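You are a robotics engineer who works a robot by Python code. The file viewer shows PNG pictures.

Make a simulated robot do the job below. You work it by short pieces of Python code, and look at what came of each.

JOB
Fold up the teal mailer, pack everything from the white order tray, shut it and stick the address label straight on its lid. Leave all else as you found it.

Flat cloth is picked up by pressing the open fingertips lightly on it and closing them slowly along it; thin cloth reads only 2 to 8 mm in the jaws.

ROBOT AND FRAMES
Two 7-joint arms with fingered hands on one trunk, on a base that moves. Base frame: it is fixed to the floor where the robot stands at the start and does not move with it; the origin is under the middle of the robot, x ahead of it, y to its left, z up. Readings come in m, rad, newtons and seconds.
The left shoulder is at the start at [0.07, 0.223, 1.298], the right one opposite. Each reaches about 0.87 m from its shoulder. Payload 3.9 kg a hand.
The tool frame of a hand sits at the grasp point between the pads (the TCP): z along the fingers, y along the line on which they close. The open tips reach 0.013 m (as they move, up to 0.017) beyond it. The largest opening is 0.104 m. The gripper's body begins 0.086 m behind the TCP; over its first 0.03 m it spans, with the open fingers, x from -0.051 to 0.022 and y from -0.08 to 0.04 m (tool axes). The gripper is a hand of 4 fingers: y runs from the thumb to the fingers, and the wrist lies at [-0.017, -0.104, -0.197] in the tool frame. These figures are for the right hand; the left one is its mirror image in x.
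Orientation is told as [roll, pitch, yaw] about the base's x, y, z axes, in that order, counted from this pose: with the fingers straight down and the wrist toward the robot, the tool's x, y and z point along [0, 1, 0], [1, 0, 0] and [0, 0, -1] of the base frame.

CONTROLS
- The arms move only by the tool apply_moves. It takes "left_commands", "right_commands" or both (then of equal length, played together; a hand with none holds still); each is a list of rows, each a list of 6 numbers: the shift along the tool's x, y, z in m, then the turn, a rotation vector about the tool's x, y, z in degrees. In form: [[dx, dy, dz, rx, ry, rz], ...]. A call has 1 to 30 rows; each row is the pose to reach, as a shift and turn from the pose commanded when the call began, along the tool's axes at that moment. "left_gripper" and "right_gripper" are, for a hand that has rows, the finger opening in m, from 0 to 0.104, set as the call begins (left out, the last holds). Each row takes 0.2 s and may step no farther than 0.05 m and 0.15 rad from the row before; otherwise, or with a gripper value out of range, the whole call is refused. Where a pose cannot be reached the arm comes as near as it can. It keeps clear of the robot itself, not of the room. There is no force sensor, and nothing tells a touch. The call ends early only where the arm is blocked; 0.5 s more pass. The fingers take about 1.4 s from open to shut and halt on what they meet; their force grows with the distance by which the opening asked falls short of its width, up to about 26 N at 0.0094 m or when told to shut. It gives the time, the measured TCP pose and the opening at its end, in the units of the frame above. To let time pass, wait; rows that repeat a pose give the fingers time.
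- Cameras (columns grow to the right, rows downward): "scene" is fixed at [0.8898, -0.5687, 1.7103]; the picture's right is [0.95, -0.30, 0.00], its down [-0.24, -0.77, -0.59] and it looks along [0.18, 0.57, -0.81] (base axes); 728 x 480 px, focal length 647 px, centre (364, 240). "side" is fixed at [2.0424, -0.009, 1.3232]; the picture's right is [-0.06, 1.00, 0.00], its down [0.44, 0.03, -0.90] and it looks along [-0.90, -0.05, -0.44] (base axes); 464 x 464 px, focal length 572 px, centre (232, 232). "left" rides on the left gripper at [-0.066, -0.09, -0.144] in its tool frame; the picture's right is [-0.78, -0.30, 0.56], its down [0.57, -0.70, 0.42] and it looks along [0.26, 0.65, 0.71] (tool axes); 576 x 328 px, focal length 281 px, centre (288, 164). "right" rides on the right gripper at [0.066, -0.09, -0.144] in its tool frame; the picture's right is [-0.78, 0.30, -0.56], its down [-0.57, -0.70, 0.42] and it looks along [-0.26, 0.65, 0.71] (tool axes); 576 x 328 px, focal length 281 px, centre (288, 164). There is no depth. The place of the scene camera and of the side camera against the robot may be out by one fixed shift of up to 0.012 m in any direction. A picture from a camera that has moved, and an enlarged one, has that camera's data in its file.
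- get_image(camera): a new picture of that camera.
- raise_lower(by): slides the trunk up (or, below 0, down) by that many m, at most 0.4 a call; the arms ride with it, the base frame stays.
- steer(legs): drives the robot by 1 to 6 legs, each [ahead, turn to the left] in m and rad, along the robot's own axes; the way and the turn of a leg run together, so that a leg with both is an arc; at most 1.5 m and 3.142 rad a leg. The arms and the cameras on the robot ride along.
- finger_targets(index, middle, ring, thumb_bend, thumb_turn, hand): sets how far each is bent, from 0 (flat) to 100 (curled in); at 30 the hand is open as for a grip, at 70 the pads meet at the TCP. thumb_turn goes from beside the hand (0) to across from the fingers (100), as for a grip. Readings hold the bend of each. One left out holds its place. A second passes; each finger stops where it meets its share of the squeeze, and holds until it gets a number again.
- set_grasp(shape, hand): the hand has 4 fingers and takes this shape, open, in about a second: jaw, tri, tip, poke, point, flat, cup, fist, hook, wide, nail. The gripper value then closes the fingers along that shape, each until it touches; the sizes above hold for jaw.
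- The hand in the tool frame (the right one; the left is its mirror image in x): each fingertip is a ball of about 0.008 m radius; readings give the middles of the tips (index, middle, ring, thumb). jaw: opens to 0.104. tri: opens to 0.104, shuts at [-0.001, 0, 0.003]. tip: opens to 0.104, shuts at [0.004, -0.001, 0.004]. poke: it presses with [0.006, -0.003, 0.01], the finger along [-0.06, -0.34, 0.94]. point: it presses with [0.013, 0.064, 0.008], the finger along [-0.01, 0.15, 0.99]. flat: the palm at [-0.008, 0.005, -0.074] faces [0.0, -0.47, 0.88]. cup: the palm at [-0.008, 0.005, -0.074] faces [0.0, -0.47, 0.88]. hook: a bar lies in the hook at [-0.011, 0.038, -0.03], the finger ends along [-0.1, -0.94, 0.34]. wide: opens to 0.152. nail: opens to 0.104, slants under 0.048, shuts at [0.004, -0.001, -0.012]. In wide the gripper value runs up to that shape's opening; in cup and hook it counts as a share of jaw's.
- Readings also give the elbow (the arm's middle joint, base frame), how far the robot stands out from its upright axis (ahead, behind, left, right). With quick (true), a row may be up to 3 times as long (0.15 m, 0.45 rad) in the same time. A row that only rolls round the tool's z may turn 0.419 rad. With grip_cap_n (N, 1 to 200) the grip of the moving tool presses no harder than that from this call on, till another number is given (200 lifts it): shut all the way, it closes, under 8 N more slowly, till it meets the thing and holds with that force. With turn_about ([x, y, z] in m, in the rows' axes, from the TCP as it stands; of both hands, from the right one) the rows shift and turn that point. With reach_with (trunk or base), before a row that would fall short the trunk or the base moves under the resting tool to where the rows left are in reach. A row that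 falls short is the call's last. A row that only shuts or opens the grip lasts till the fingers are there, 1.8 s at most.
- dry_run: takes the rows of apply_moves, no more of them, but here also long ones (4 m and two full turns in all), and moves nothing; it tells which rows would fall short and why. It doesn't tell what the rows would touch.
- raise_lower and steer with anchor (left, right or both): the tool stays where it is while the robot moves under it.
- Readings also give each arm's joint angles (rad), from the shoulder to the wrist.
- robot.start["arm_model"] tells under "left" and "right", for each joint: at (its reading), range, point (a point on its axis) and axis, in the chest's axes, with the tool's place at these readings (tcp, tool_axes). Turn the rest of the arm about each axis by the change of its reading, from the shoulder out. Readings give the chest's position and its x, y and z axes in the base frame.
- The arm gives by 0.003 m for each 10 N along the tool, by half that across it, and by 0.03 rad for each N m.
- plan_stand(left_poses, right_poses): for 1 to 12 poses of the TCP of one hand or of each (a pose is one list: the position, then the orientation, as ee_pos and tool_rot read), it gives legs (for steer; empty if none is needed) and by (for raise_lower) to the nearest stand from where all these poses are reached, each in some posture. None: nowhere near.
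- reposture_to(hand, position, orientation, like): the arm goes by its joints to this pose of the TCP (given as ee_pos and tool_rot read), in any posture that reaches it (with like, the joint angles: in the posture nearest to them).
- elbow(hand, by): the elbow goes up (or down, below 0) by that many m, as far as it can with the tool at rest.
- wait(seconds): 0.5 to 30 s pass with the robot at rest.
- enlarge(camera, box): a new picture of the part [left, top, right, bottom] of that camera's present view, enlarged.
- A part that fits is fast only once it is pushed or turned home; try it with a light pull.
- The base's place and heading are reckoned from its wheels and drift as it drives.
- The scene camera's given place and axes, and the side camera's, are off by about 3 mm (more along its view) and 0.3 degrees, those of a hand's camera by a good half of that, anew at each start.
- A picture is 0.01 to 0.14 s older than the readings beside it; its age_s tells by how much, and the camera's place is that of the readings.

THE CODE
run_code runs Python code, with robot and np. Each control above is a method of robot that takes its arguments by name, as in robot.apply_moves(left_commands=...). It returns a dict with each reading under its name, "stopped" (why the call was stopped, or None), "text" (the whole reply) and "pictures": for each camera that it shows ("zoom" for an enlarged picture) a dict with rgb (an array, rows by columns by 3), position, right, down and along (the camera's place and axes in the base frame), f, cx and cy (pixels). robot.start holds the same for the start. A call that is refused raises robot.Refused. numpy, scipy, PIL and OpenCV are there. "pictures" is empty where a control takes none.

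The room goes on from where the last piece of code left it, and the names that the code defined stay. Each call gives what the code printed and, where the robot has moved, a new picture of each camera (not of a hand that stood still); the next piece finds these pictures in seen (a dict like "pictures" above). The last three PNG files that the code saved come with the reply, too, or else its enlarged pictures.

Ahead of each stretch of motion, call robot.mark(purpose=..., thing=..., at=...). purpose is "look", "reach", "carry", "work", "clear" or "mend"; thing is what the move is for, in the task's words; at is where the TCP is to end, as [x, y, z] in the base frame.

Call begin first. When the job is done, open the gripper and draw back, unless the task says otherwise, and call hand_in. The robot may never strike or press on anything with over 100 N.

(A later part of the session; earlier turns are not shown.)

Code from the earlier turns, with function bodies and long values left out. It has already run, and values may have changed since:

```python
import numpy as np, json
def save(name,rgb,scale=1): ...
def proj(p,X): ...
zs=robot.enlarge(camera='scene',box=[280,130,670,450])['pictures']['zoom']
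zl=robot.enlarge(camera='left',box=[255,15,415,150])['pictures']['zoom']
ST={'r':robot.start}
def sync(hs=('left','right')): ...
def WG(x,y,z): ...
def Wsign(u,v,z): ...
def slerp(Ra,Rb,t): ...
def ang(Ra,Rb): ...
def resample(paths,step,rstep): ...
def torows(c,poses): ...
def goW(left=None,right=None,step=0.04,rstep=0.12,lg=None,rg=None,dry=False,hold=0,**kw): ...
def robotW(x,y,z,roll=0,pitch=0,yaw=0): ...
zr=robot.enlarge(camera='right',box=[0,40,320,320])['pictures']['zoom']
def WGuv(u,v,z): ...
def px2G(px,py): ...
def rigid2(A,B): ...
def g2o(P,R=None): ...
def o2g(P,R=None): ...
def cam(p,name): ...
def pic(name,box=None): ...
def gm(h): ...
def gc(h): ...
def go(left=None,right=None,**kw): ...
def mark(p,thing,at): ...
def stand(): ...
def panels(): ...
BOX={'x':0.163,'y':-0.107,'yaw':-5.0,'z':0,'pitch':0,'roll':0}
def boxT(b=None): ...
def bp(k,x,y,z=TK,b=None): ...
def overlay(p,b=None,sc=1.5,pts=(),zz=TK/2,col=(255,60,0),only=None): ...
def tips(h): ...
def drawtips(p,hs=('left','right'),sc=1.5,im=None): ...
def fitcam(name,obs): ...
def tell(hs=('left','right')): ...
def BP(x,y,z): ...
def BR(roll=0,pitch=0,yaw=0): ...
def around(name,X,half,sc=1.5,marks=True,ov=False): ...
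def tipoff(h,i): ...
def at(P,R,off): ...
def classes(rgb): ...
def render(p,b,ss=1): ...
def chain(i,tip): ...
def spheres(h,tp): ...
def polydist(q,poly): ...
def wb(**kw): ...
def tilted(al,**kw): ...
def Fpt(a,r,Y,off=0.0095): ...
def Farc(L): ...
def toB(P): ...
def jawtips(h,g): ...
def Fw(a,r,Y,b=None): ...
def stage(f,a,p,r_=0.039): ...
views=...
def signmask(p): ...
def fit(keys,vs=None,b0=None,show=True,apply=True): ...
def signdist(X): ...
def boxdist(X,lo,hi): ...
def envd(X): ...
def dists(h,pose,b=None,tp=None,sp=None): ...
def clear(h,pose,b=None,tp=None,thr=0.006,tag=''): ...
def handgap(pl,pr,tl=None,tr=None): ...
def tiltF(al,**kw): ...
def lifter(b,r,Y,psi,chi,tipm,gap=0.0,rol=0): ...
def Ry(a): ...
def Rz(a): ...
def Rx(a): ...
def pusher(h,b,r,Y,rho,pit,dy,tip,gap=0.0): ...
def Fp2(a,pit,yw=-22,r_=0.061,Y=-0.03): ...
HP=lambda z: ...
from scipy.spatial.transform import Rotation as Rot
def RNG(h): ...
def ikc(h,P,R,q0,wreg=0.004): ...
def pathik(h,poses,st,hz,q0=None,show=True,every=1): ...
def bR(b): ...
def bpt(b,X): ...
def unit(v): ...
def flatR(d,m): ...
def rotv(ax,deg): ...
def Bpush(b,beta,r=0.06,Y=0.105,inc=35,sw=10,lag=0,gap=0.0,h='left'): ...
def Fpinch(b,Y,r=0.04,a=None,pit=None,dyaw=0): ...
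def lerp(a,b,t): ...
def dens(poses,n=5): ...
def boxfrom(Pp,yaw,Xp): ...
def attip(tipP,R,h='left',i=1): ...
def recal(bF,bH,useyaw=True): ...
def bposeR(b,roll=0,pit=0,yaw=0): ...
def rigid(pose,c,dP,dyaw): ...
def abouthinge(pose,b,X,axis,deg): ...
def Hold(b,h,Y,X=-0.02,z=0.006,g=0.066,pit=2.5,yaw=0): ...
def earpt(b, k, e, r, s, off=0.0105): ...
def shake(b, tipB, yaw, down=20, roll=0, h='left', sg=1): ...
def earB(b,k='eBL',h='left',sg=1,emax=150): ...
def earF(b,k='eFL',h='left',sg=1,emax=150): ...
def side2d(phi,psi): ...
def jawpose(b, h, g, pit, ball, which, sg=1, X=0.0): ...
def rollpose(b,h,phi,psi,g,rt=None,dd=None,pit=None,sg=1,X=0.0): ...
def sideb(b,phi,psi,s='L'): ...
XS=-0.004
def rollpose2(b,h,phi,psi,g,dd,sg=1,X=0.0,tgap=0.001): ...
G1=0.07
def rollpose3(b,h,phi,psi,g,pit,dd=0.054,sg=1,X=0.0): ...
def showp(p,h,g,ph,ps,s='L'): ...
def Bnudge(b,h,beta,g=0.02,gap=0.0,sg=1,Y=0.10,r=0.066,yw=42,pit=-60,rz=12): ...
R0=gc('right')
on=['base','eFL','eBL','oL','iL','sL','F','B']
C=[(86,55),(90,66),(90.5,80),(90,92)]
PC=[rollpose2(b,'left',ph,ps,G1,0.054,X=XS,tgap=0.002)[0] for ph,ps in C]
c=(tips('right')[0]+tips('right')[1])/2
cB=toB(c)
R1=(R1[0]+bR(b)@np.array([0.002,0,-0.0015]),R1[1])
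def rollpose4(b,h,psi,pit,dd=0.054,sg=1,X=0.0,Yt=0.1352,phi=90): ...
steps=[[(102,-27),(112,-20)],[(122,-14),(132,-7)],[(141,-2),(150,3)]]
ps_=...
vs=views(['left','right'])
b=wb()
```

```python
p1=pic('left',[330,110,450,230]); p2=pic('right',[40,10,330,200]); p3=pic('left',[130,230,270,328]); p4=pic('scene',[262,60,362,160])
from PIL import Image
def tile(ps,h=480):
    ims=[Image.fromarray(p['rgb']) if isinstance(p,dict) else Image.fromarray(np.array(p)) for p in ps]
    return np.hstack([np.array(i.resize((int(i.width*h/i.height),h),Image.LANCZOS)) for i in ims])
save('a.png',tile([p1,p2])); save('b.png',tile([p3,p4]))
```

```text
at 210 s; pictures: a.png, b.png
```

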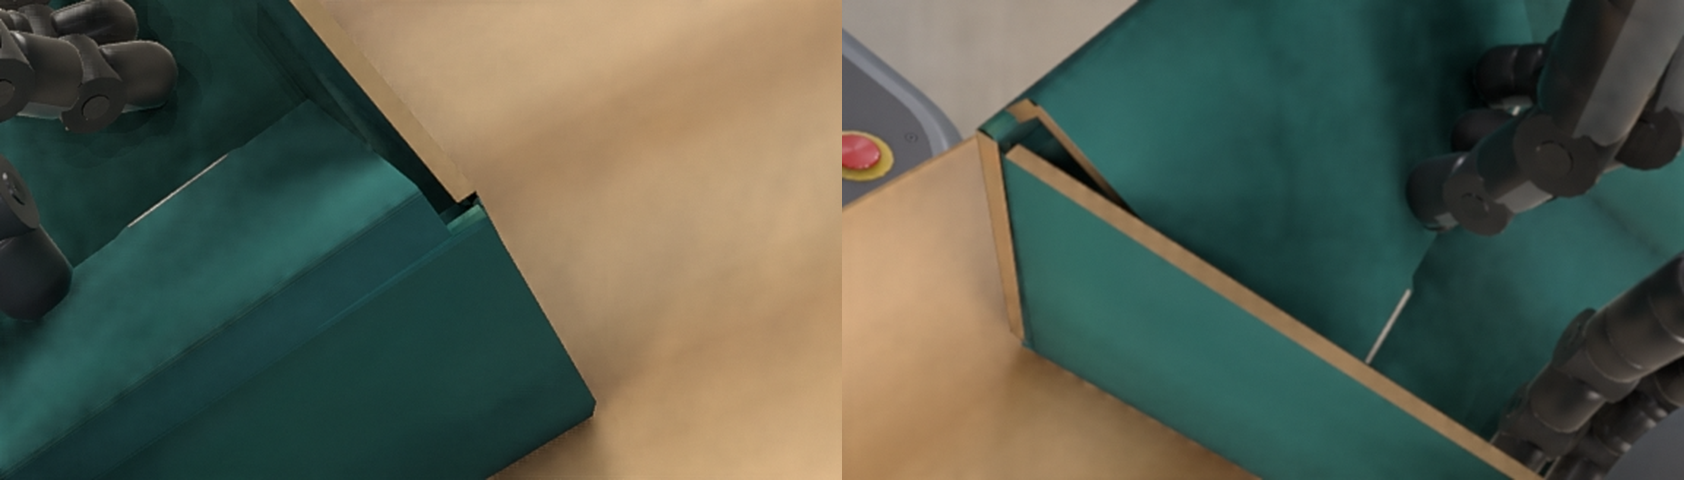

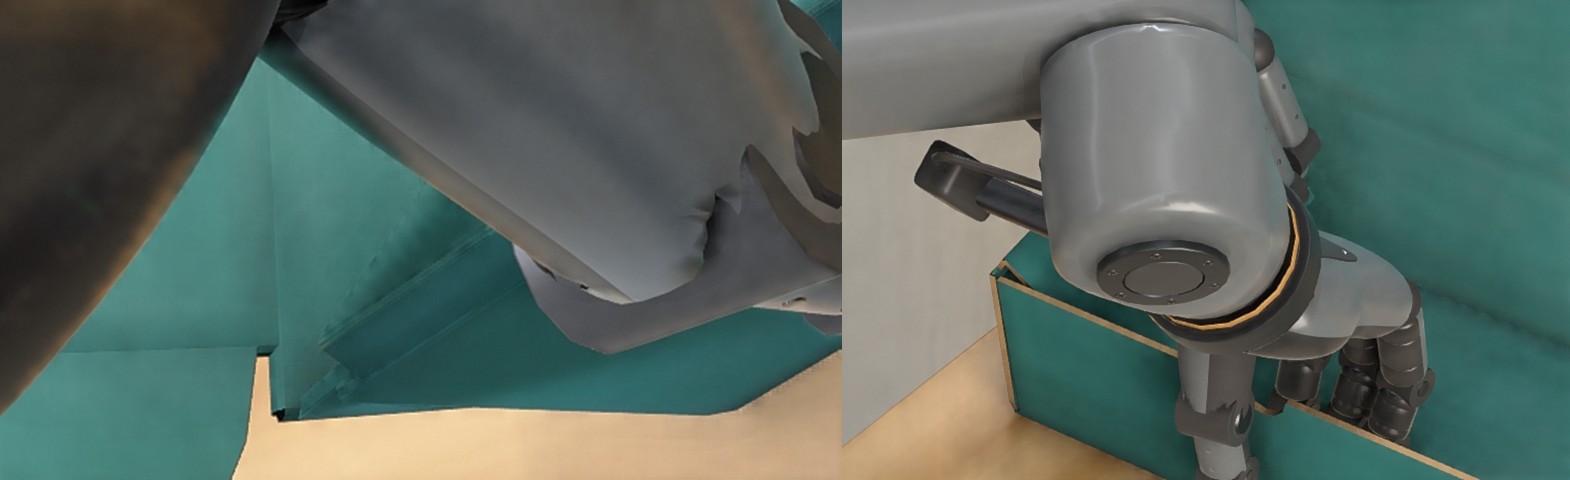

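```python
BOX.update(sL=45,iL=65,oL=90)
b=wb()
GT=0.075
def topP(X,z,pit,Y=-0.02,yaw=0,g=GT):  # by the middle fingertip
    R=bposeR(b,0,pit,yaw); return (bpt(b,[X,Y,z])-R@jawtips('right',g)[1],R)
print(np.round(toB(bp('tuck',0.3566,0.0)),3))
R0=gc('right')
T=[(R0[0]+bR(b)@np.array([0,-0.004,0.03]),lerp(R0,topP(0,0,-10),0.15)[1]),topP(-0.01,0.13,-8,Y=-0.025),topP(0.05,0.26,-28,Y=-0.025),topP(0.11,0.31,-35),topP(0.152,0.30,-35),topP(0.15,0.26,-33),topP(0.075,0.262,-33)]
o=pathik('right',[R0]+T,stand(),1.153)
Le,gE=rollpose4(b,'left',112,-18,X=-0.014)
for i,p in enumerate(dens([R0]+T[:-1],2)):
    print(handgap(Le,p,jawtips('left',gE),jawtips('right',0.06 if i<4 else GT)),end=' '); clear('right',p,b,tp=jawtips('right',0.05 if i<3 else GT),thr=0.012,tag='R%d'%i)
go(right=T,dry=True,step=0.05)
```

```text
[ 0.129 -0.     0.28 ]
r 0 [-0.134 -0.067  0.814] e 0.0000 q [ 1.    0.42 -0.8   1.18  1.37 -1.36 -0.95] mg 0.64(6) elb [-0.42 -0.31  1.03] wr [-0.11 -0.14  1.02]
r 1 [-0.13  -0.066  0.844] e 0.0000 q [ 1.02  0.45 -0.77  1.19  1.44 -1.39 -0.96] mg 0.62(6) elb [-0.42 -0.32  1.04] wr [-0.11 -0.15  1.05]
r 2 [-0.113 -0.058  0.929] e 0.0000 q [ 1.11  0.46 -0.6   1.09  1.64 -1.47 -1.07] mg 0.53(6) elb [-0.4  -0.31  1.07] wr [-0.08 -0.19  1.11]
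r 3 [-0.121  0.005  1.043] e 0.0000 q [ 1.16  0.42 -0.42  1.11  1.84 -1.44 -0.99] mg 0.57(6) elb [-0.4  -0.3   1.08] wr [-0.08 -0.18  1.17]
r 4 [-0.135  0.066  1.088] e 0.0000 q [ 1.19  0.34 -0.4   1.13  1.86 -1.34 -0.92] mg 0.67(6) elb [-0.39 -0.28  1.09] wr [-0.09 -0.13  1.19]
r 5 [-0.141  0.108  1.078] e 0.0000 q [ 1.22  0.27 -0.44  1.1   1.83 -1.28 -0.92] mg 0.67(2) elb [-0.39 -0.26  1.09] wr [-0.1  -0.09  1.18]
r 6 [-0.141  0.105  1.04 ] e 0.0000 q [ 1.17  0.26 -0.48  1.1   1.81 -1.27 -0.96] mg 0.66(2) elb [-0.4  -0.26  1.07] wr [-0.1  -0.09  1.15]
r 7 [-0.13   0.031  1.042] e 0.0000 q [ 1.12  0.39 -0.42  1.14  1.87 -1.37 -1.  ] mg 0.64(6) elb [-0.4  -0.3   1.07] wr [-0.09 -0.16  1.15]
(0.019, 'mid2', 'idx1') R0 right base/idx2:6 base/idx3:-0 base/idxT:-6 base/mid2:2 base/mid3:-2 base/midT:-7 base/ring2:7 base/ring3:2 base/ringT:-3 F/th1:11 table/idx2:9 table/idx3:3 table/idxT:-3 table/mid2:5 table/mid3:1 table/midT:-4 table/ring2:10 table/ring3:5 table/ringT:0 table/thT:8
(0.02, 'mid2', 'idx1') R1 right base/idxT:10 base/midT:9
(0.021, 'mid2', 'idx1') R2 right 
(0.03, 'mid1', 'idx1') R3 right 
(0.043, 'mid1', 'idxT') R4 right 
(0.082, 'mid1', 'idxT') R5 right 
(0.107, 'mid1', 'thT') R6 right 
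(0.117, 'mid1', 'thT') R7 right 
(0.133, 'palm', 'thT') R8 right 
(0.133, 'palm', 'thT') R9 right 
(0.136, 'palm', 'thT') R10 right 
(0.124, 'ring1', 'thT') R11 right tuck/idx3:10 tuck/idxT:10 tuck/midT:11 tuck/ring3:11 tuck/ringT:9
(0.11, 'ring1', 'thT') R12 right tuck/idx1:8 tuck/idx2:1 tuck/idx3:4 tuck/mid2:7 tuck/mid3:10 tuck/ring2:2 tuck/ring3:4 tuck/ringT:11
DRY 11 every row is in reach
right fingertips at the last pose, as now bent (base frame): [[1.197, 0.332, 1.047], [1.212, 0.321, 1.049], [1.222, 0.303, 1.049], [1.178, 0.302, 1.026]]
at 210 s; pictures: scene, side
```

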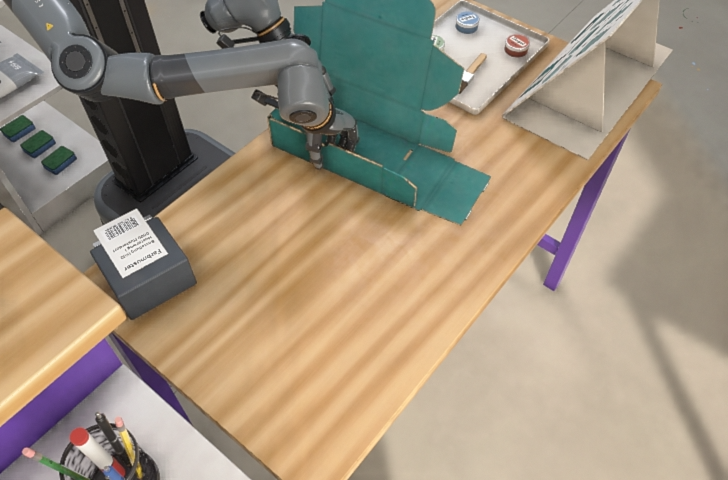

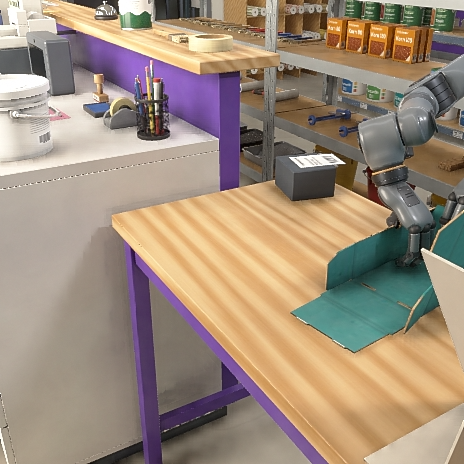

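```python
Le,gE=rollpose4(b,'left',112,-19,X=XS,Yt=0.1335)
mark('mend','back wall of the mailer: draw it upright by the lid',topP(0.075,0.266,-22)[0])
r=go(left=[Le],lg=float(gE),step=0.012,rstep=0.13)
T=[(R0[0]+bR(b)@np.array([0,-0.004,0.03]),lerp(R0,topP(0,0,-10),0.15)[1]),topP(-0.01,0.13,-8,Y=-0.025),topP(0.05,0.26,-20,Y=-0.025),topP(0.11,0.312,-24),topP(0.152,0.302,-24),topP(0.152,0.266,-22)]
r=go(right=T,rg=GT,step=[0.012,0.04,0.045,0.04,0.03,0.02],rstep=0.12)
r=go(right=[topP(0.082,0.266,-22)],step=0.015)
tell()
BOX.update(sideb(b,90,112)); BOX.update(B=88,lid=5,F=84)
vs=views(['left'])
fit(['x','y','yaw','F','B','lid','tuck'],vs[:2],show=False)
b=wb()
save('a.png',np.array(overlay(vs[0],b,sc=1.2)))
```

```text
left P [-0.2287 -0.0213  0.8656] rpy [ -0.1 -18.9   7.9] err mm [2.2 1.5 1.9] gap 0.0544 bend [49.0, 50.0, 53.0, 49.0, 100.0] q [ 0.36  0.32 -0.95  1.96 -0.43 -1.51  1.18] elb [-0.57  0.25  0.9 ]
right P [-0.1296  0.0353  1.0531] rpy [  0.5 -21.7  98. ] err mm [ 1.1  1.2 -0.6] gap 0.0736 bend [41.0, 41.0, 41.0, 42.0, 99.0] q [ 1.21  0.34 -0.43  1.13  1.69 -1.46 -0.89] elb [-0.4  -0.28  1.09]
t 216.1 chest z 1.1548
fit {'x': -0.1283, 'y': -0.0019, 'yaw': 98.3752, 'F': 78.6793, 'B': 89.3161, 'lid': 3.2084, 'tuck': -2.9965} cost 2878 -> 1550
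at 216 s; pictures: scene, right, left, side, a.png
```

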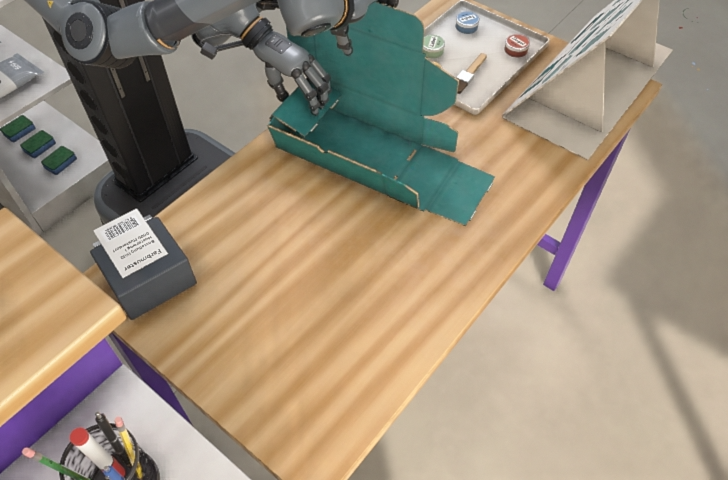

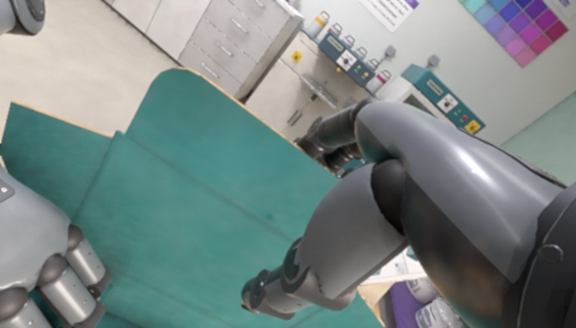

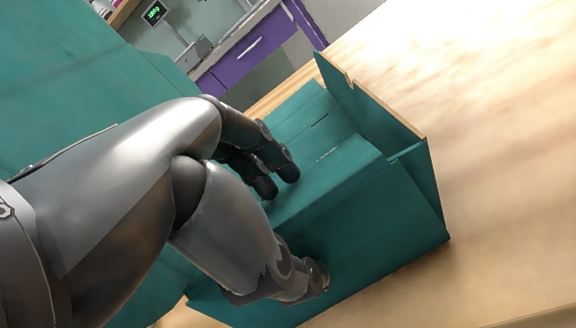

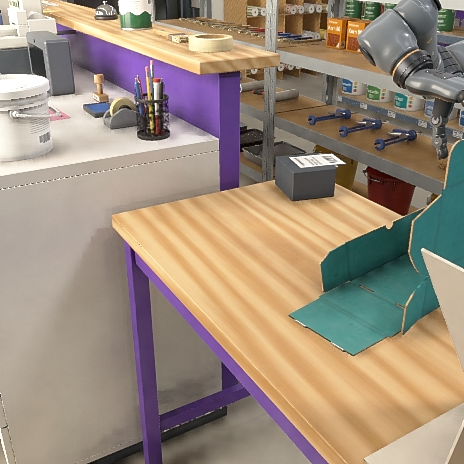

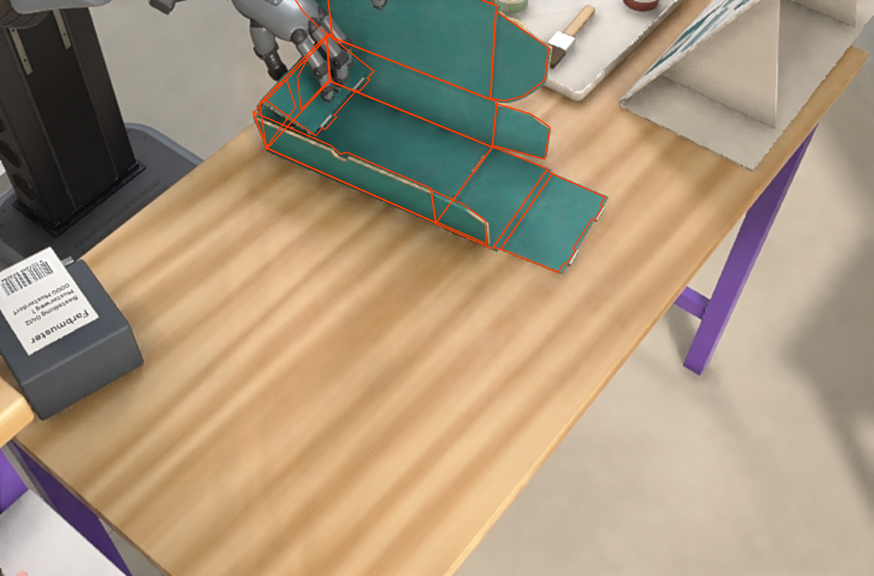

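```python
b=wb()
T=[topP(0.072,0.266,-22),topP(0.125,0.27,-22),topP(0.125,0.305,-22),topP(0.07,0.305,-20)]
bF=wb(F=80)
PFa=Fpinch(b,-0.038,r=0.04,a=80,pit=6); PF=Fpinch(b,-0.038,r=0.04,a=90,pit=15)
above=(PFa[0]+[0,0,0.075],bposeR(b,0,2,0)); mid=(bpt(b,[-0.03,-0.03,0.22]),bposeR(b,0,-10,0))
for i,p in enumerate(dens([T[-1],mid,above,PFa],2)):
    print(handgap(gm('left'),p,None,jawtips('right',0.05)),end=' '); clear('right',p,bF,tp=jawtips('right',0.05),thr=0.012,tag='R%d'%i)
mark('mend','front wall of the mailer: hold it upright',PF[0])
r=go(right=T,step=[0.006,0.008,0.02,0.035],rstep=0.12)
r=go(right=[mid,above,PFa],rg=0.045,step=[0.045,0.04,0.025],rstep=0.14)
r=go(right=[PF],rg=0.004,step=0.003,rstep=0.05,hold=1)
tell()
BOX.update(B=84,lid=2,F=89,tuck=0)
vs=views(['left','right'])
fit(['x','y','yaw','F','B','lid'],vs[:2],show=False)
b=wb()
save('c.png',np.vstack([np.array(overlay(vs[2],b,sc=1.1,only=on)),np.array(overlay(vs[3],b,sc=1.1,only=on))]))
print([np.round(toB(t),4) for t in tips('right')]); print([np.round(toB(t),4) for t in tips('left')])
```

```text
(0.147, 'mid1', 'thT') R0 right tuck/idxT:9 tuck/midT:9
(0.135, 'mid1', 'thT') R1 right 
(0.113, 'mid1', 'idxT') R2 right 
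(0.084, 'mid1', 'idxT') R3 right 
(0.08, 'mid1', 'idx2') R4 right 
(0.074, 'mid1', 'idx1') R5 right 
(0.074, 'idx2', 'idx1') R6 right 
left P [-0.2286 -0.0214  0.8655] rpy [ -0.1 -18.9   7.9] err mm [2.3 1.4 1.8] gap 0.0541 bend [49.0, 50.0, 54.0, 49.0, 100.0] q [ 0.37  0.33 -0.95  1.96 -0.42 -1.52  1.19] elb [-0.57  0.25  0.9 ]
right P [-0.08   -0.0675  0.8437] rpy [ 0.2 15.4 98.5] err mm [0.2 0.4 1.2] gap 0.0217 bend [65.0, 66.0, 68.0, 60.0, 100.0] q [ 1.33  0.14 -0.78  0.48  1.34 -1.43 -1.24] elb [-0.39 -0.2   1.1 ]
t 222.8 chest z 1.1543
fit {'x': -0.1283, 'y': -0.0007, 'yaw': 98.6931, 'F': 82.2071, 'B': 85.5041, 'lid': 1.9314} cost 2637 -> 2098
[array([-0.0605, -0.0294,  0.035 ]), array([-0.0617, -0.0484,  0.0357]), array([-0.0623, -0.0669,  0.0388]), array([-0.0987, -0.0385,  0.0459])]
[array([-0.0158,  0.0681,  0.0717]), array([0.0054, 0.0684, 0.072 ]), array([0.026 , 0.0735, 0.0725]), array([-0.0044,  0.1365,  0.0495])]
at 224 s; pictures: scene, right, side, c.png
```

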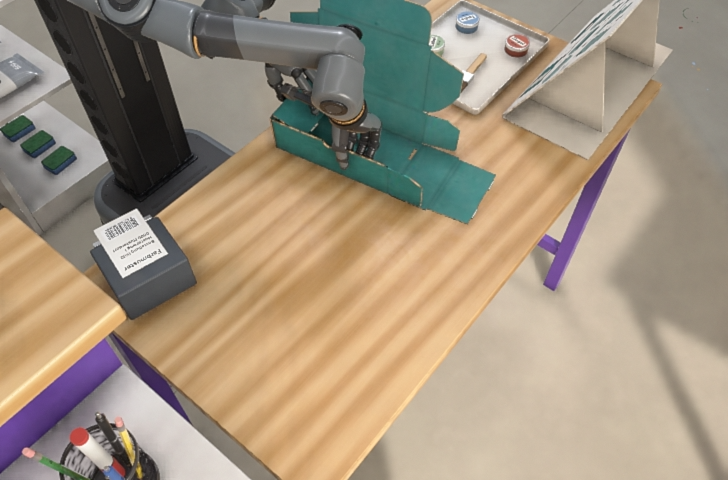

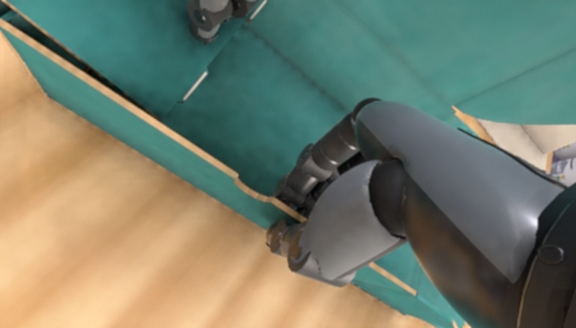

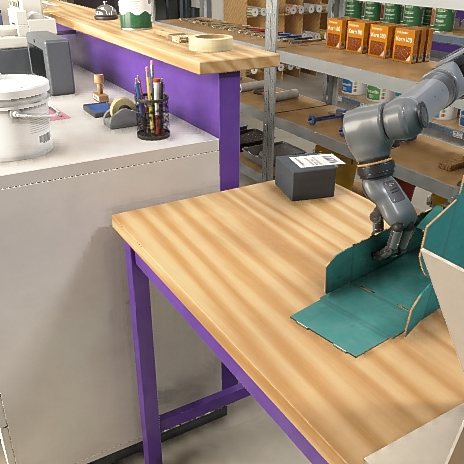

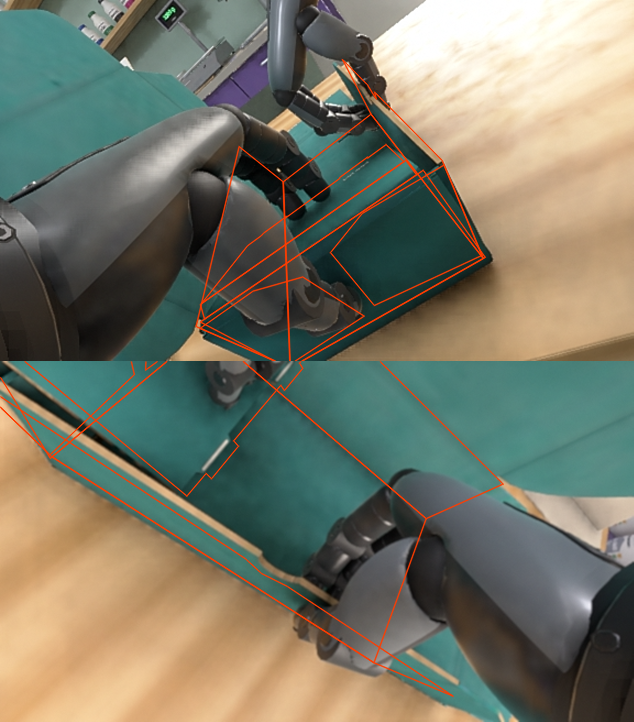

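```python
BOX.update(F=87)
b=wb()
e0=gm('left')[0]-gc('left')[0]
mark('work','near inner side wall of the mailer: roll down and lock',bpt(b,[0,0.118,0.032]))
steps=[[(122,-14),(132,-7)],[(141,-2),(150,3)],[(158,7),(166,10)]]
for st_ in steps:
    ps=[rollpose4(b,'left',ps_,pt,X=XS,dd=0.051,Yt=0.1355) for ps_,pt in st_]
    g=ps[-1][1]
    r=go(left=[p for p,_ in ps],lg=float(g),step=0.012,rstep=0.12)
    e=gm('left')[0]-gc('left')[0]; print(st_[-1],round(g,3),'err',np.round(e*1000,1),ST['r']['left_finger_gap'],ST['r']['left_bend'],[np.round(toB(t),4) for t in tips('left')[[1,3]]])
    if np.linalg.norm(e-e0)>0.005 or ST['r']['stopped']: break
tell()
p1=pic('left',[250,90,470,300]); p2=pic('scene',[262,60,362,160]); p3=pic('right',[0,0,300,200])
save('a.png',tile([p1,p2,p3],420))
```

```text
(132, -7) 0.05 err [ 1.7  0.7 -0.1] 0.0446 [53.0, 53.0, 55.0, 53.0, 100.0] [array([0.0076, 0.0717, 0.0532]), array([-0.0032,  0.1327,  0.0475])]
(150, 3) 0.04 err [1.3 1.9 0.5] 0.0339 [59.0, 58.0, 58.0, 57.0, 100.0] [array([0.0081, 0.0828, 0.0427]), array([-0.0022,  0.1296,  0.0458])]
(166, 10) 0.028 err [3.6 0.8 0.3] 0.0249 [64.0, 63.0, 60.0, 61.0, 100.0] [array([0.0068, 0.0922, 0.0335]), array([-0.0042,  0.123 ,  0.0408])]
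left P [-0.235  -0.0209  0.8406] rpy [-0.3  9.8  8.6] err mm [3.6 0.8 0.3] gap 0.0249 bend [64.0, 63.0, 60.0, 61.0, 100.0] q [ 0.49  0.22 -0.74  1.85  0.1  -1.78  1.04] elb [-0.53  0.21  0.92]
right P [-0.0804 -0.0671  0.8425] rpy [ 0.2 15.4 98.5] err mm [-0.2  0.8  0. ] gap 0.0038 bend [70.0, 71.0, 71.0, 65.0, 100.0] q [ 1.32  0.14 -0.77  0.5   1.34 -1.43 -1.24] elb [-0.39 -0.21  1.1 ]
t 226.8 chest z 1.1522
at 227 s; pictures: scene, left, side
```

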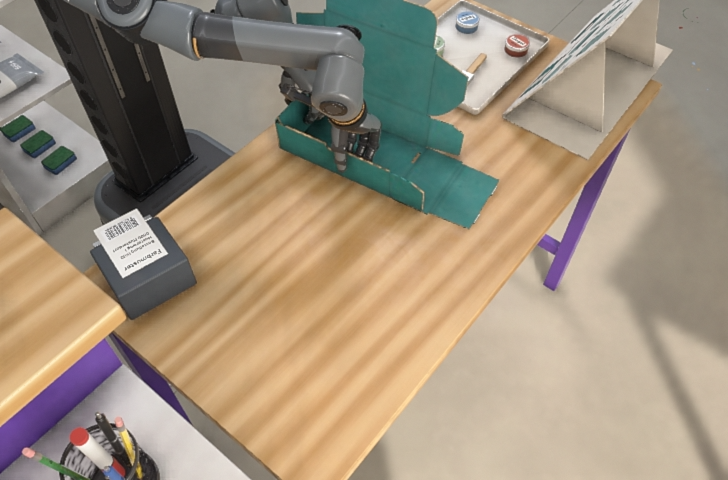

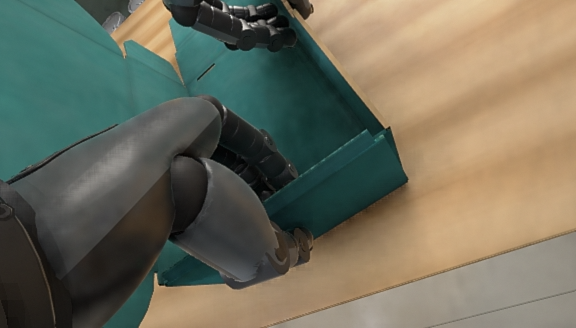

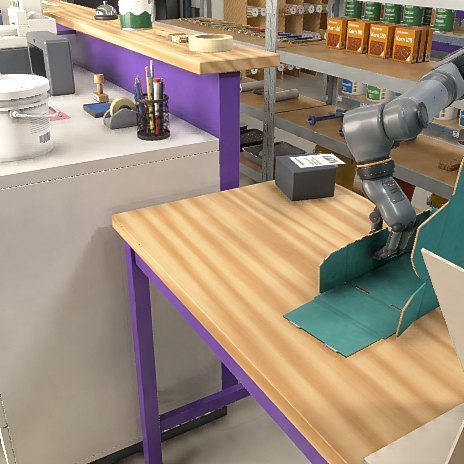

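```python
BOX.update(oL=90,sL=88,iL=88,eFL=90,eBL=90,F=88,B=86)
vs=views(['left','right'])
fit(['x','y','yaw','F','B','lid'],vs[:2],show=False)
b=wb()
print([np.round(toB(t),4) for t in tips('left')])
p3=pic('right',[0,0,300,200]); p2=pic('scene',[262,70,352,160])
save('d.png',tile([p3,p2],480))
```

```text
fit {'x': -0.1173, 'y': -0.0029, 'yaw': 98.2035, 'F': 89.0315, 'B': 83.7878, 'lid': 1.2451} cost 4674 -> 2119
[array([-0.0094,  0.1015,  0.0343]), array([0.0097, 0.1028, 0.0335]), array([0.0298, 0.097 , 0.0356]), array([-0.0016,  0.1335,  0.0408])]
at 227 s; pictures: d.png
```

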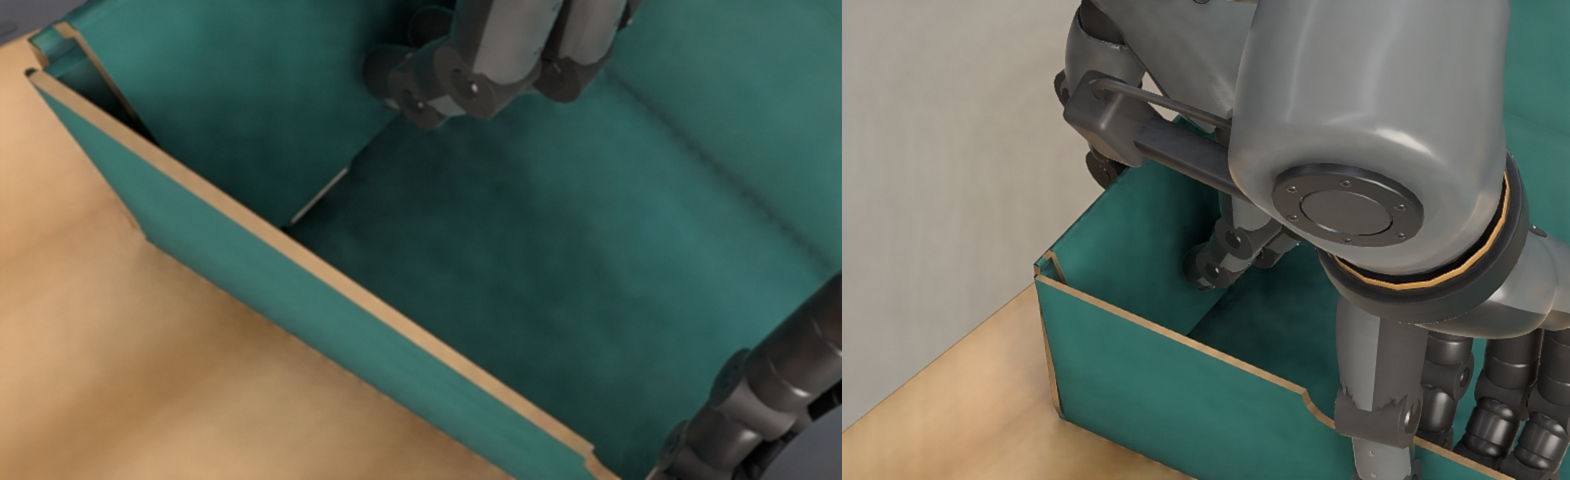

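```python
L0=gc('left')
L1=(L0[0]+bR(b)@np.array([0,0.002,0]),L0[1])
r=go(left=[L1],lg=0.0,hold=2)
print(r['text'][:60], ST['r']['left_finger_gap'],ST['r']['left_bend'],[np.round(toB(t),4) for t in tips('left')])
pa=pic('right',[0,0,300,200])
L2=(L1[0]+[0,0,-0.007],L1[1])
r=go(left=[L2],step=0.0035,hold=1)
tell()
print([np.round(toB(t),4) for t in tips('left')])
pb=pic('right',[0,0,300,200]); p2=pic('scene',[262,70,352,160])
save('e.png',tile([pa,pb,p2],400))
print([l for l in r['text'].split('\n') if 'click' in l.lower() or 'sound' in l.lower() or 'heard' in l.lower()])
```

```text
time: 228.6
left_ee_pos: [1.0829, 0.3701, 0.84]
left_tool_ro 0.0141 [68.0, 66.0, 66.0, 65.0, 100.0] [array([-0.0085,  0.1108,  0.0342]), array([0.0102, 0.1101, 0.0333]), array([0.0306, 0.108 , 0.0371]), array([0.0011, 0.132 , 0.0396])]
left P [-0.2386 -0.0202  0.8379] rpy [-0.5  9.8  8.8] err mm [2.1 1.7 4.6] gap 0.0135 bend [69.0, 68.0, 67.0, 65.0, 100.0] q [ 0.48  0.22 -0.75  1.85  0.09 -1.76  1.04] elb [-0.53  0.22  0.91]
right P [-0.0807 -0.0671  0.8426] rpy [ 0.2 15.4 98.5] err mm [-0.5  0.8  0.1] gap 0.0033 bend [70.0, 71.0, 68.0, 65.0, 100.0] q [ 1.32  0.14 -0.77  0.5   1.34 -1.43 -1.24] elb [-0.39 -0.21  1.1 ]
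t 229.4 chest z 1.1523
[array([-0.0078,  0.1116,  0.0324]), array([0.0113, 0.1101, 0.0316]), array([0.0314, 0.1085, 0.0352]), array([0.0011, 0.1329, 0.0381])]
[]
at 229 s; pictures: scene, left, side
```

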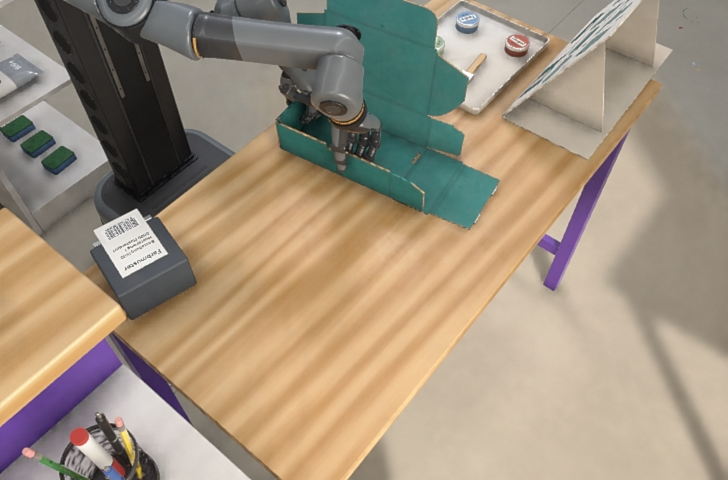

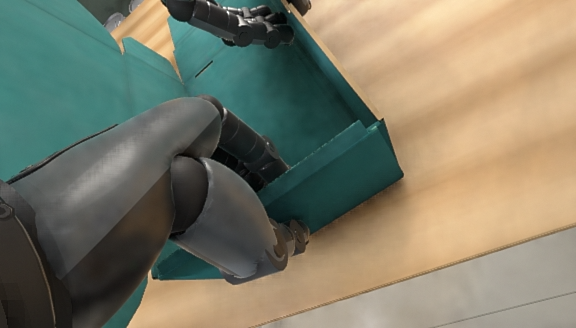

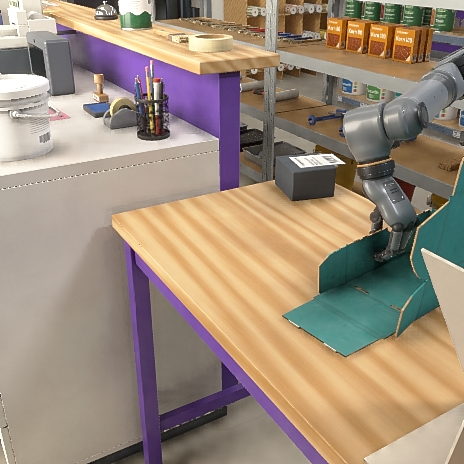

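```python
pc=pic('right',[30,40,170,130])
save('f.png',tile([pb,pc],460)); save('g.png',p2['rgb'])
print(r['text'][-400:])
```

```text
0.773, 0.499, 1.337, -1.431, -1.236]
right_elbow: [0.8421, 0.3815, 1.1019]
left joints allow a turn about the tool's z of: [2.793, -0.524]
trunk travel left (down, up): [-0.607, 0.333]
robot x, y, heading: [0.7568, 0.7788, -0.917]
stands out: [0.753, 0.238, 0.32, 0.291]
chest position: [0.7528, 0.778, 1.1523]
chest axes: [[0.6058, -0.7956, 0.0005], [0.7956, 0.6058, 0.0002], [-0.0005, 0.0003, 1.0]]
at 229 s; pictures: f.png, g.png
```

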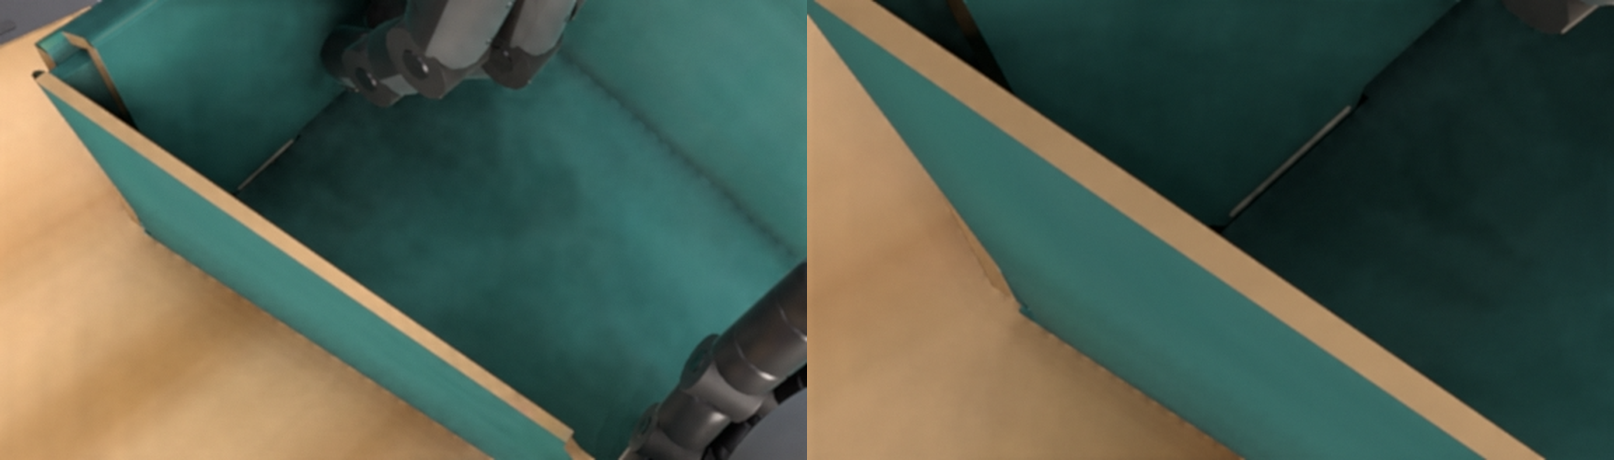

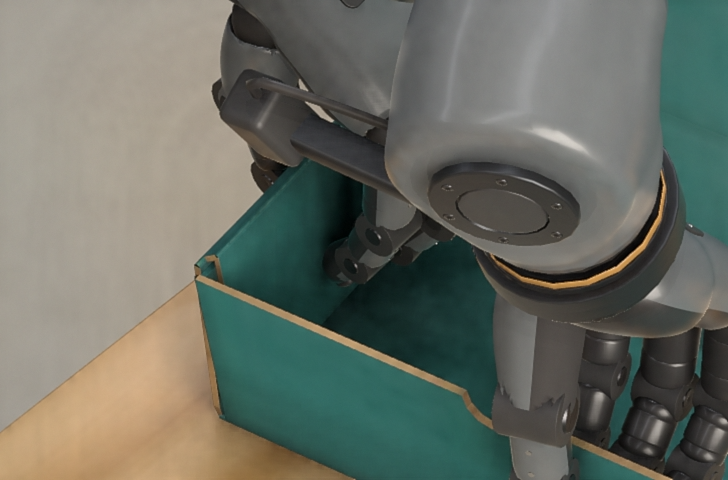

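```python
Xc=bpt(b,[-0.07,0.118,0.078])
def zoomat(name,X,half):
    p=pic(name); u,v=proj(p,np.array([X]))[0][:2] if np.ndim(proj(p,np.array([X])))>1 else proj(p,X)
    H,W=p['rgb'].shape[:2]
    l=int(np.clip(u-half,0,W-2*half)); t=int(np.clip(v-half,0,H-2*half))
    return pic(name,[l,t,l+2*half,t+2*half])
zs=zoomat('scene',Xc,16); zr=zoomat('right',Xc,28); zl=zoomat('left',Xc,28)
print([z['rgb'].shape for z in (zs,zr,zl)])
save('h.png',tile([zs,zr,zl],480))
```

```text
Traceback (most recent call last):
  File "code122", line 7, in <module>
    zs=zoomat('scene',Xc,16); zr=zoomat('right',Xc,28); zl=zoomat('left',Xc,28)
  File "code122", line 3, in zoomat
    p=pic(name); u,v=proj(p,np.array([X]))[0][:2] if np.ndim(proj(p,np.array([X])))>1 else proj(p,X)
                 ^^^
ValueError: not enough values to unpack (expected 2, got 1)
at 229 s; pictures: none, as the robot has not moved
```

```python
def pj(p,X):
    d=np.atleast_2d(X)-p['position']; z=d@p['along']
    return np.c_[p['cx']+p['f']*(d@p['right'])/z, p['cy']+p['f']*(d@p['down'])/z]
def zoomat(name,X,half):
    p=pic(name); u,v=pj(p,X)[0]
    H,W=p['rgb'].shape[:2]
    l=int(np.clip(u-half,0,W-2*half)); t=int(np.clip(v-half,0,H-2*half))
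    return pic(name,[l,t,l+2*half,t+2*half])
zs=zoomat('scene',Xc,16); zr=zoomat('right',Xc,28); zl=zoomat('left',Xc,28)
print([z['rgb'].shape for z in (zs,zr,zl)])
save('h.png',tile([zs,zr,zl],480))
```

```text
[(480, 728, 3), (328, 576, 3), (328, 576, 3)]
at 229 s; pictures: none, as the robot has not moved
```

```python
save('a.png',zs['rgb']); save('b.png',tile([zr,zl],420))
```

```text
at 229 s; pictures: a.png, b.png
```

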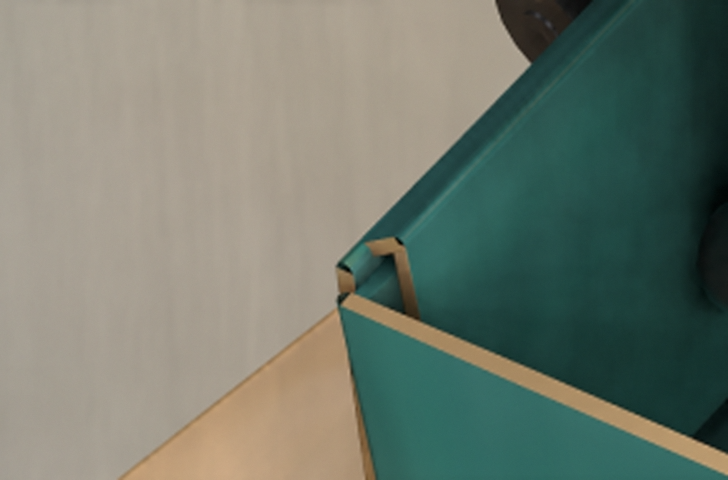

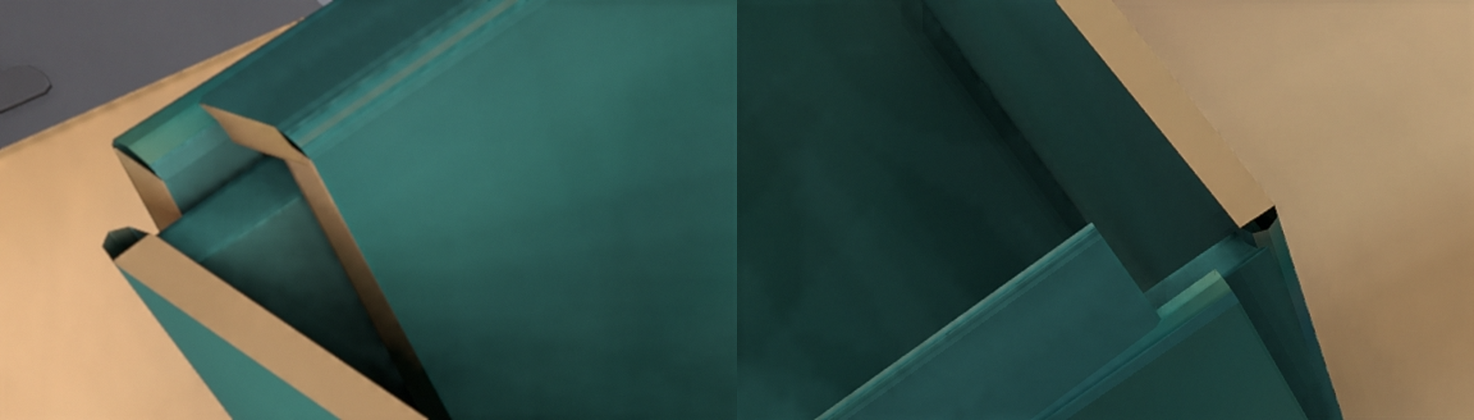

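```python
BOX.update(sL=64,iL=114,B=84.5,F=87)
b=wb()
print(np.round(toB(bp('tuck',0.3566,0.0)),3))
R0=gc('right'); L0=gc('left')
up=(R0[0]+[-0.004,0,0.06],bposeR(b,0,4,0))
T=[up,topP(0.03,0.25,-18,Y=-0.015),topP(0.08,0.314,-24,Y=-0.01),topP(0.118,0.304,-24,Y=-0.01),topP(0.118,0.268,-22,Y=-0.01)]
for i,p in enumerate(dens([R0]+T,2)[1:]):
    print(handgap(gm('left'),p,None,jawtips('right',GT)),end=' '); clear('right',p,b,tp=jawtips('right',0.05 if i<1 else GT),thr=0.008,tag='R%d'%i)
o=pathik('right',[R0]+T,stand(),1.153,every=5)
mark('mend','back wall of the mailer: draw it upright by the lid',topP(0.06,0.268,-22,Y=-0.01)[0])
Lh=(L0[0]+[0,0,0.003],L0[1])
r=go(left=[Lh]*len(T),right=T,rg=GT,lg=0.011,step=[0.02,0.045,0.04,0.025,0.02],rstep=0.12)
r=go(right=[topP(0.058,0.268,-22,Y=-0.01)],step=0.015,hold=1)
tell()
vs=views()
BOX.update(B=90,lid=6)
fit(['x','y','yaw','F','B','lid','tuck'],vs[:2],show=False)
zs=zoomat('scene',bpt(wb(),[-0.07,0.118,0.078]),16); save('a.png',zs['rgb'])
```

```text
[ 0.094 -0.     0.285]
(0.071, 'mid1', 'idx1') R0 right 
(0.073, 'mid1', 'idx2') R1 right 
(0.079, 'palm', 'idxT') R2 right 
(0.12, 'palm', 'thT') R3 right 
(0.133, 'palm', 'thT') R4 right 
(0.138, 'wrist', 'thT') R5 right 
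(0.135, 'wrist', 'thT') R6 right 
(0.134, 'wrist', 'thT') R7 right 
(0.13, 'wrist', 'thT') R8 right 
(0.118, 'palm', 'thT') R9 right 
r 0 [-0.08  -0.068  0.842] e 0.0000 q [ 1.3   0.18 -0.81  0.56  1.37 -1.43 -1.21] mg 0.53(4) elb [-0.39 -0.22  1.1 ] wr [-0.06 -0.11  1.06]
r 5 [-0.129  0.071  1.056] e 0.0000 q [ 1.28  0.31 -0.52  1.05  1.75 -1.39 -0.9 ] mg 0.62(6) elb [-0.39 -0.26  1.11] wr [-0.09 -0.1   1.2 ]
left P [-0.239  -0.0202  0.8377] rpy [-0.3  9.9  8.5] err mm [1.6 1.8 1.4] gap 0.0102 bend [66.0, 66.0, 62.0, 66.0, 100.0] q [ 0.48  0.22 -0.75  1.86  0.1  -1.77  1.04] elb [-0.53  0.22  0.91]
right P [-0.1203  0.0131  1.0549] rpy [  0.3 -21.7  98.1] err mm [-0.   1.9 -0.8] gap 0.0764 bend [41.0, 41.0, 41.0, 40.0, 99.0] q [ 1.22  0.36 -0.4   1.07  1.71 -1.51 -0.93] elb [-0.39 -0.28  1.1 ]
t 233.9 chest z 1.1538
fit {'x': -0.1227, 'y': -0.0002, 'yaw': 97.8578, 'F': 87.4055, 'B': 91.2347, 'lid': 6.1238, 'tuck': -0.2566} cost 2479 -> 1356
at 234 s; pictures: scene, right, left, side, a.png
```

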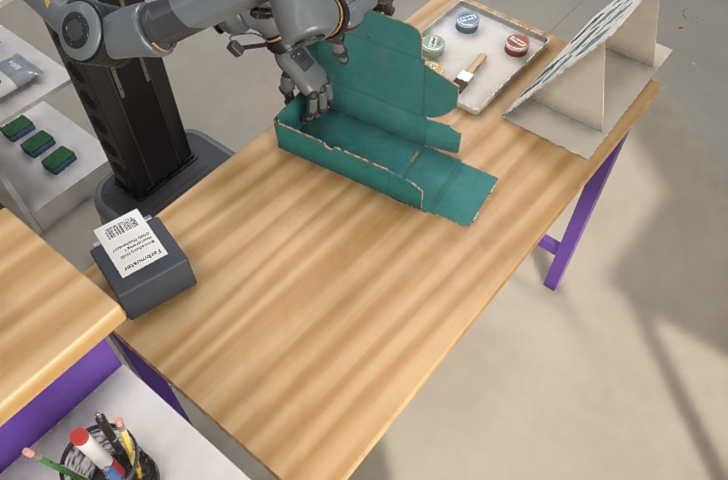

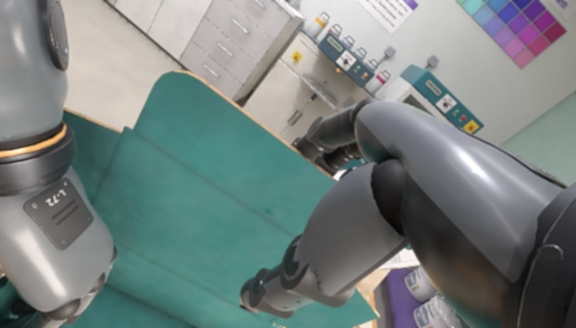

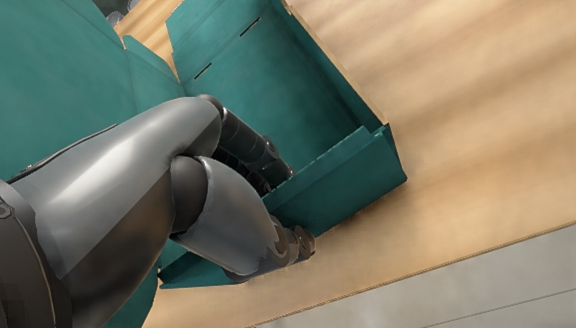

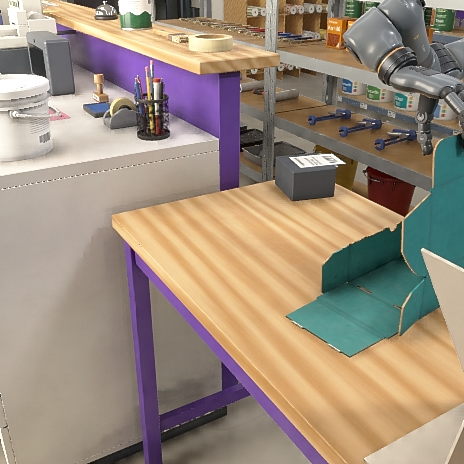

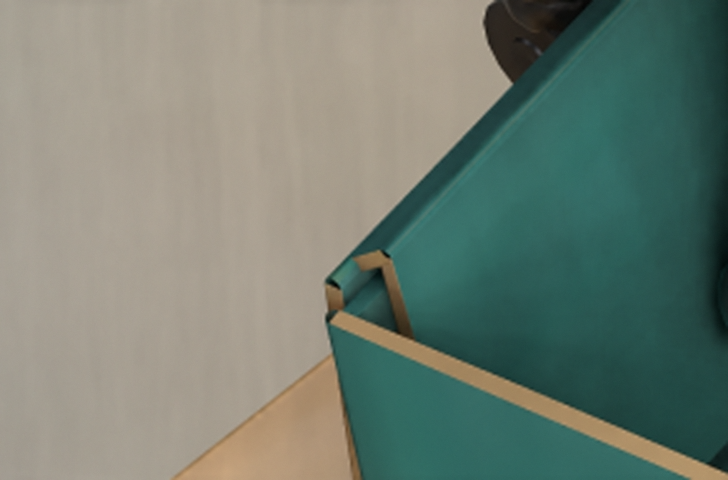

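```python
b=wb()
mark('work','near inner side wall of the mailer: press down till the tabs lock',gc('left')[0])
L0=gc('left')
tb=toB(tips('left')[3]); print([np.round(toB(t),4) for t in tips('left')])
r=go(left=[L0],lg=0.004)
L1=abouthinge(L0,b,tb,[1,0,0],9); L1=(L1[0]+[0,0,-0.005],L1[1])
print(np.round(Rot.from_matrix(L1[1]).as_euler('xyz',degrees=True),1), np.round(toB(L1[0]+L1[1]@tipoff('left',1)),4))
r=go(left=[L1],step=0.003,rstep=0.06,hold=1)
tell(['left']); print([np.round(toB(t),4) for t in tips('left')])
zs=zoomat('scene',bpt(wb(),[-0.07,0.118,0.078]),16); z2=zoomat('scene',bpt(wb(),[-0.0,0.113,0.03]),30); save('a.png',tile([zs,z2],400))
```

```text
[array([-0.0116,  0.1058,  0.0305]), array([0.0071, 0.1059, 0.0305]), array([0.0277, 0.0994, 0.0327]), array([-0.003 ,  0.1346,  0.0363])]
[-161.    -0.1   98.7] [0.0062 0.1118 0.0218]
left P [-0.2385 -0.0213  0.8334] rpy [-0.4 18.2  8.7] err mm [2.5 0.7 4.4] gap 0.0087 bend [70.0, 69.0, 67.0, 67.0, 100.0] q [ 0.56  0.22 -0.71  1.78  0.28 -1.83  1.05] elb [-0.51  0.22  0.92]
t 236.1 chest z 1.1538
[array([-0.0126,  0.1088,  0.026 ]), array([0.0065, 0.1091, 0.0262]), array([0.0261, 0.1054, 0.0281]), array([-0.0035,  0.1295,  0.034 ])]
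at 236 s; pictures: scene, left, side, a.png
```

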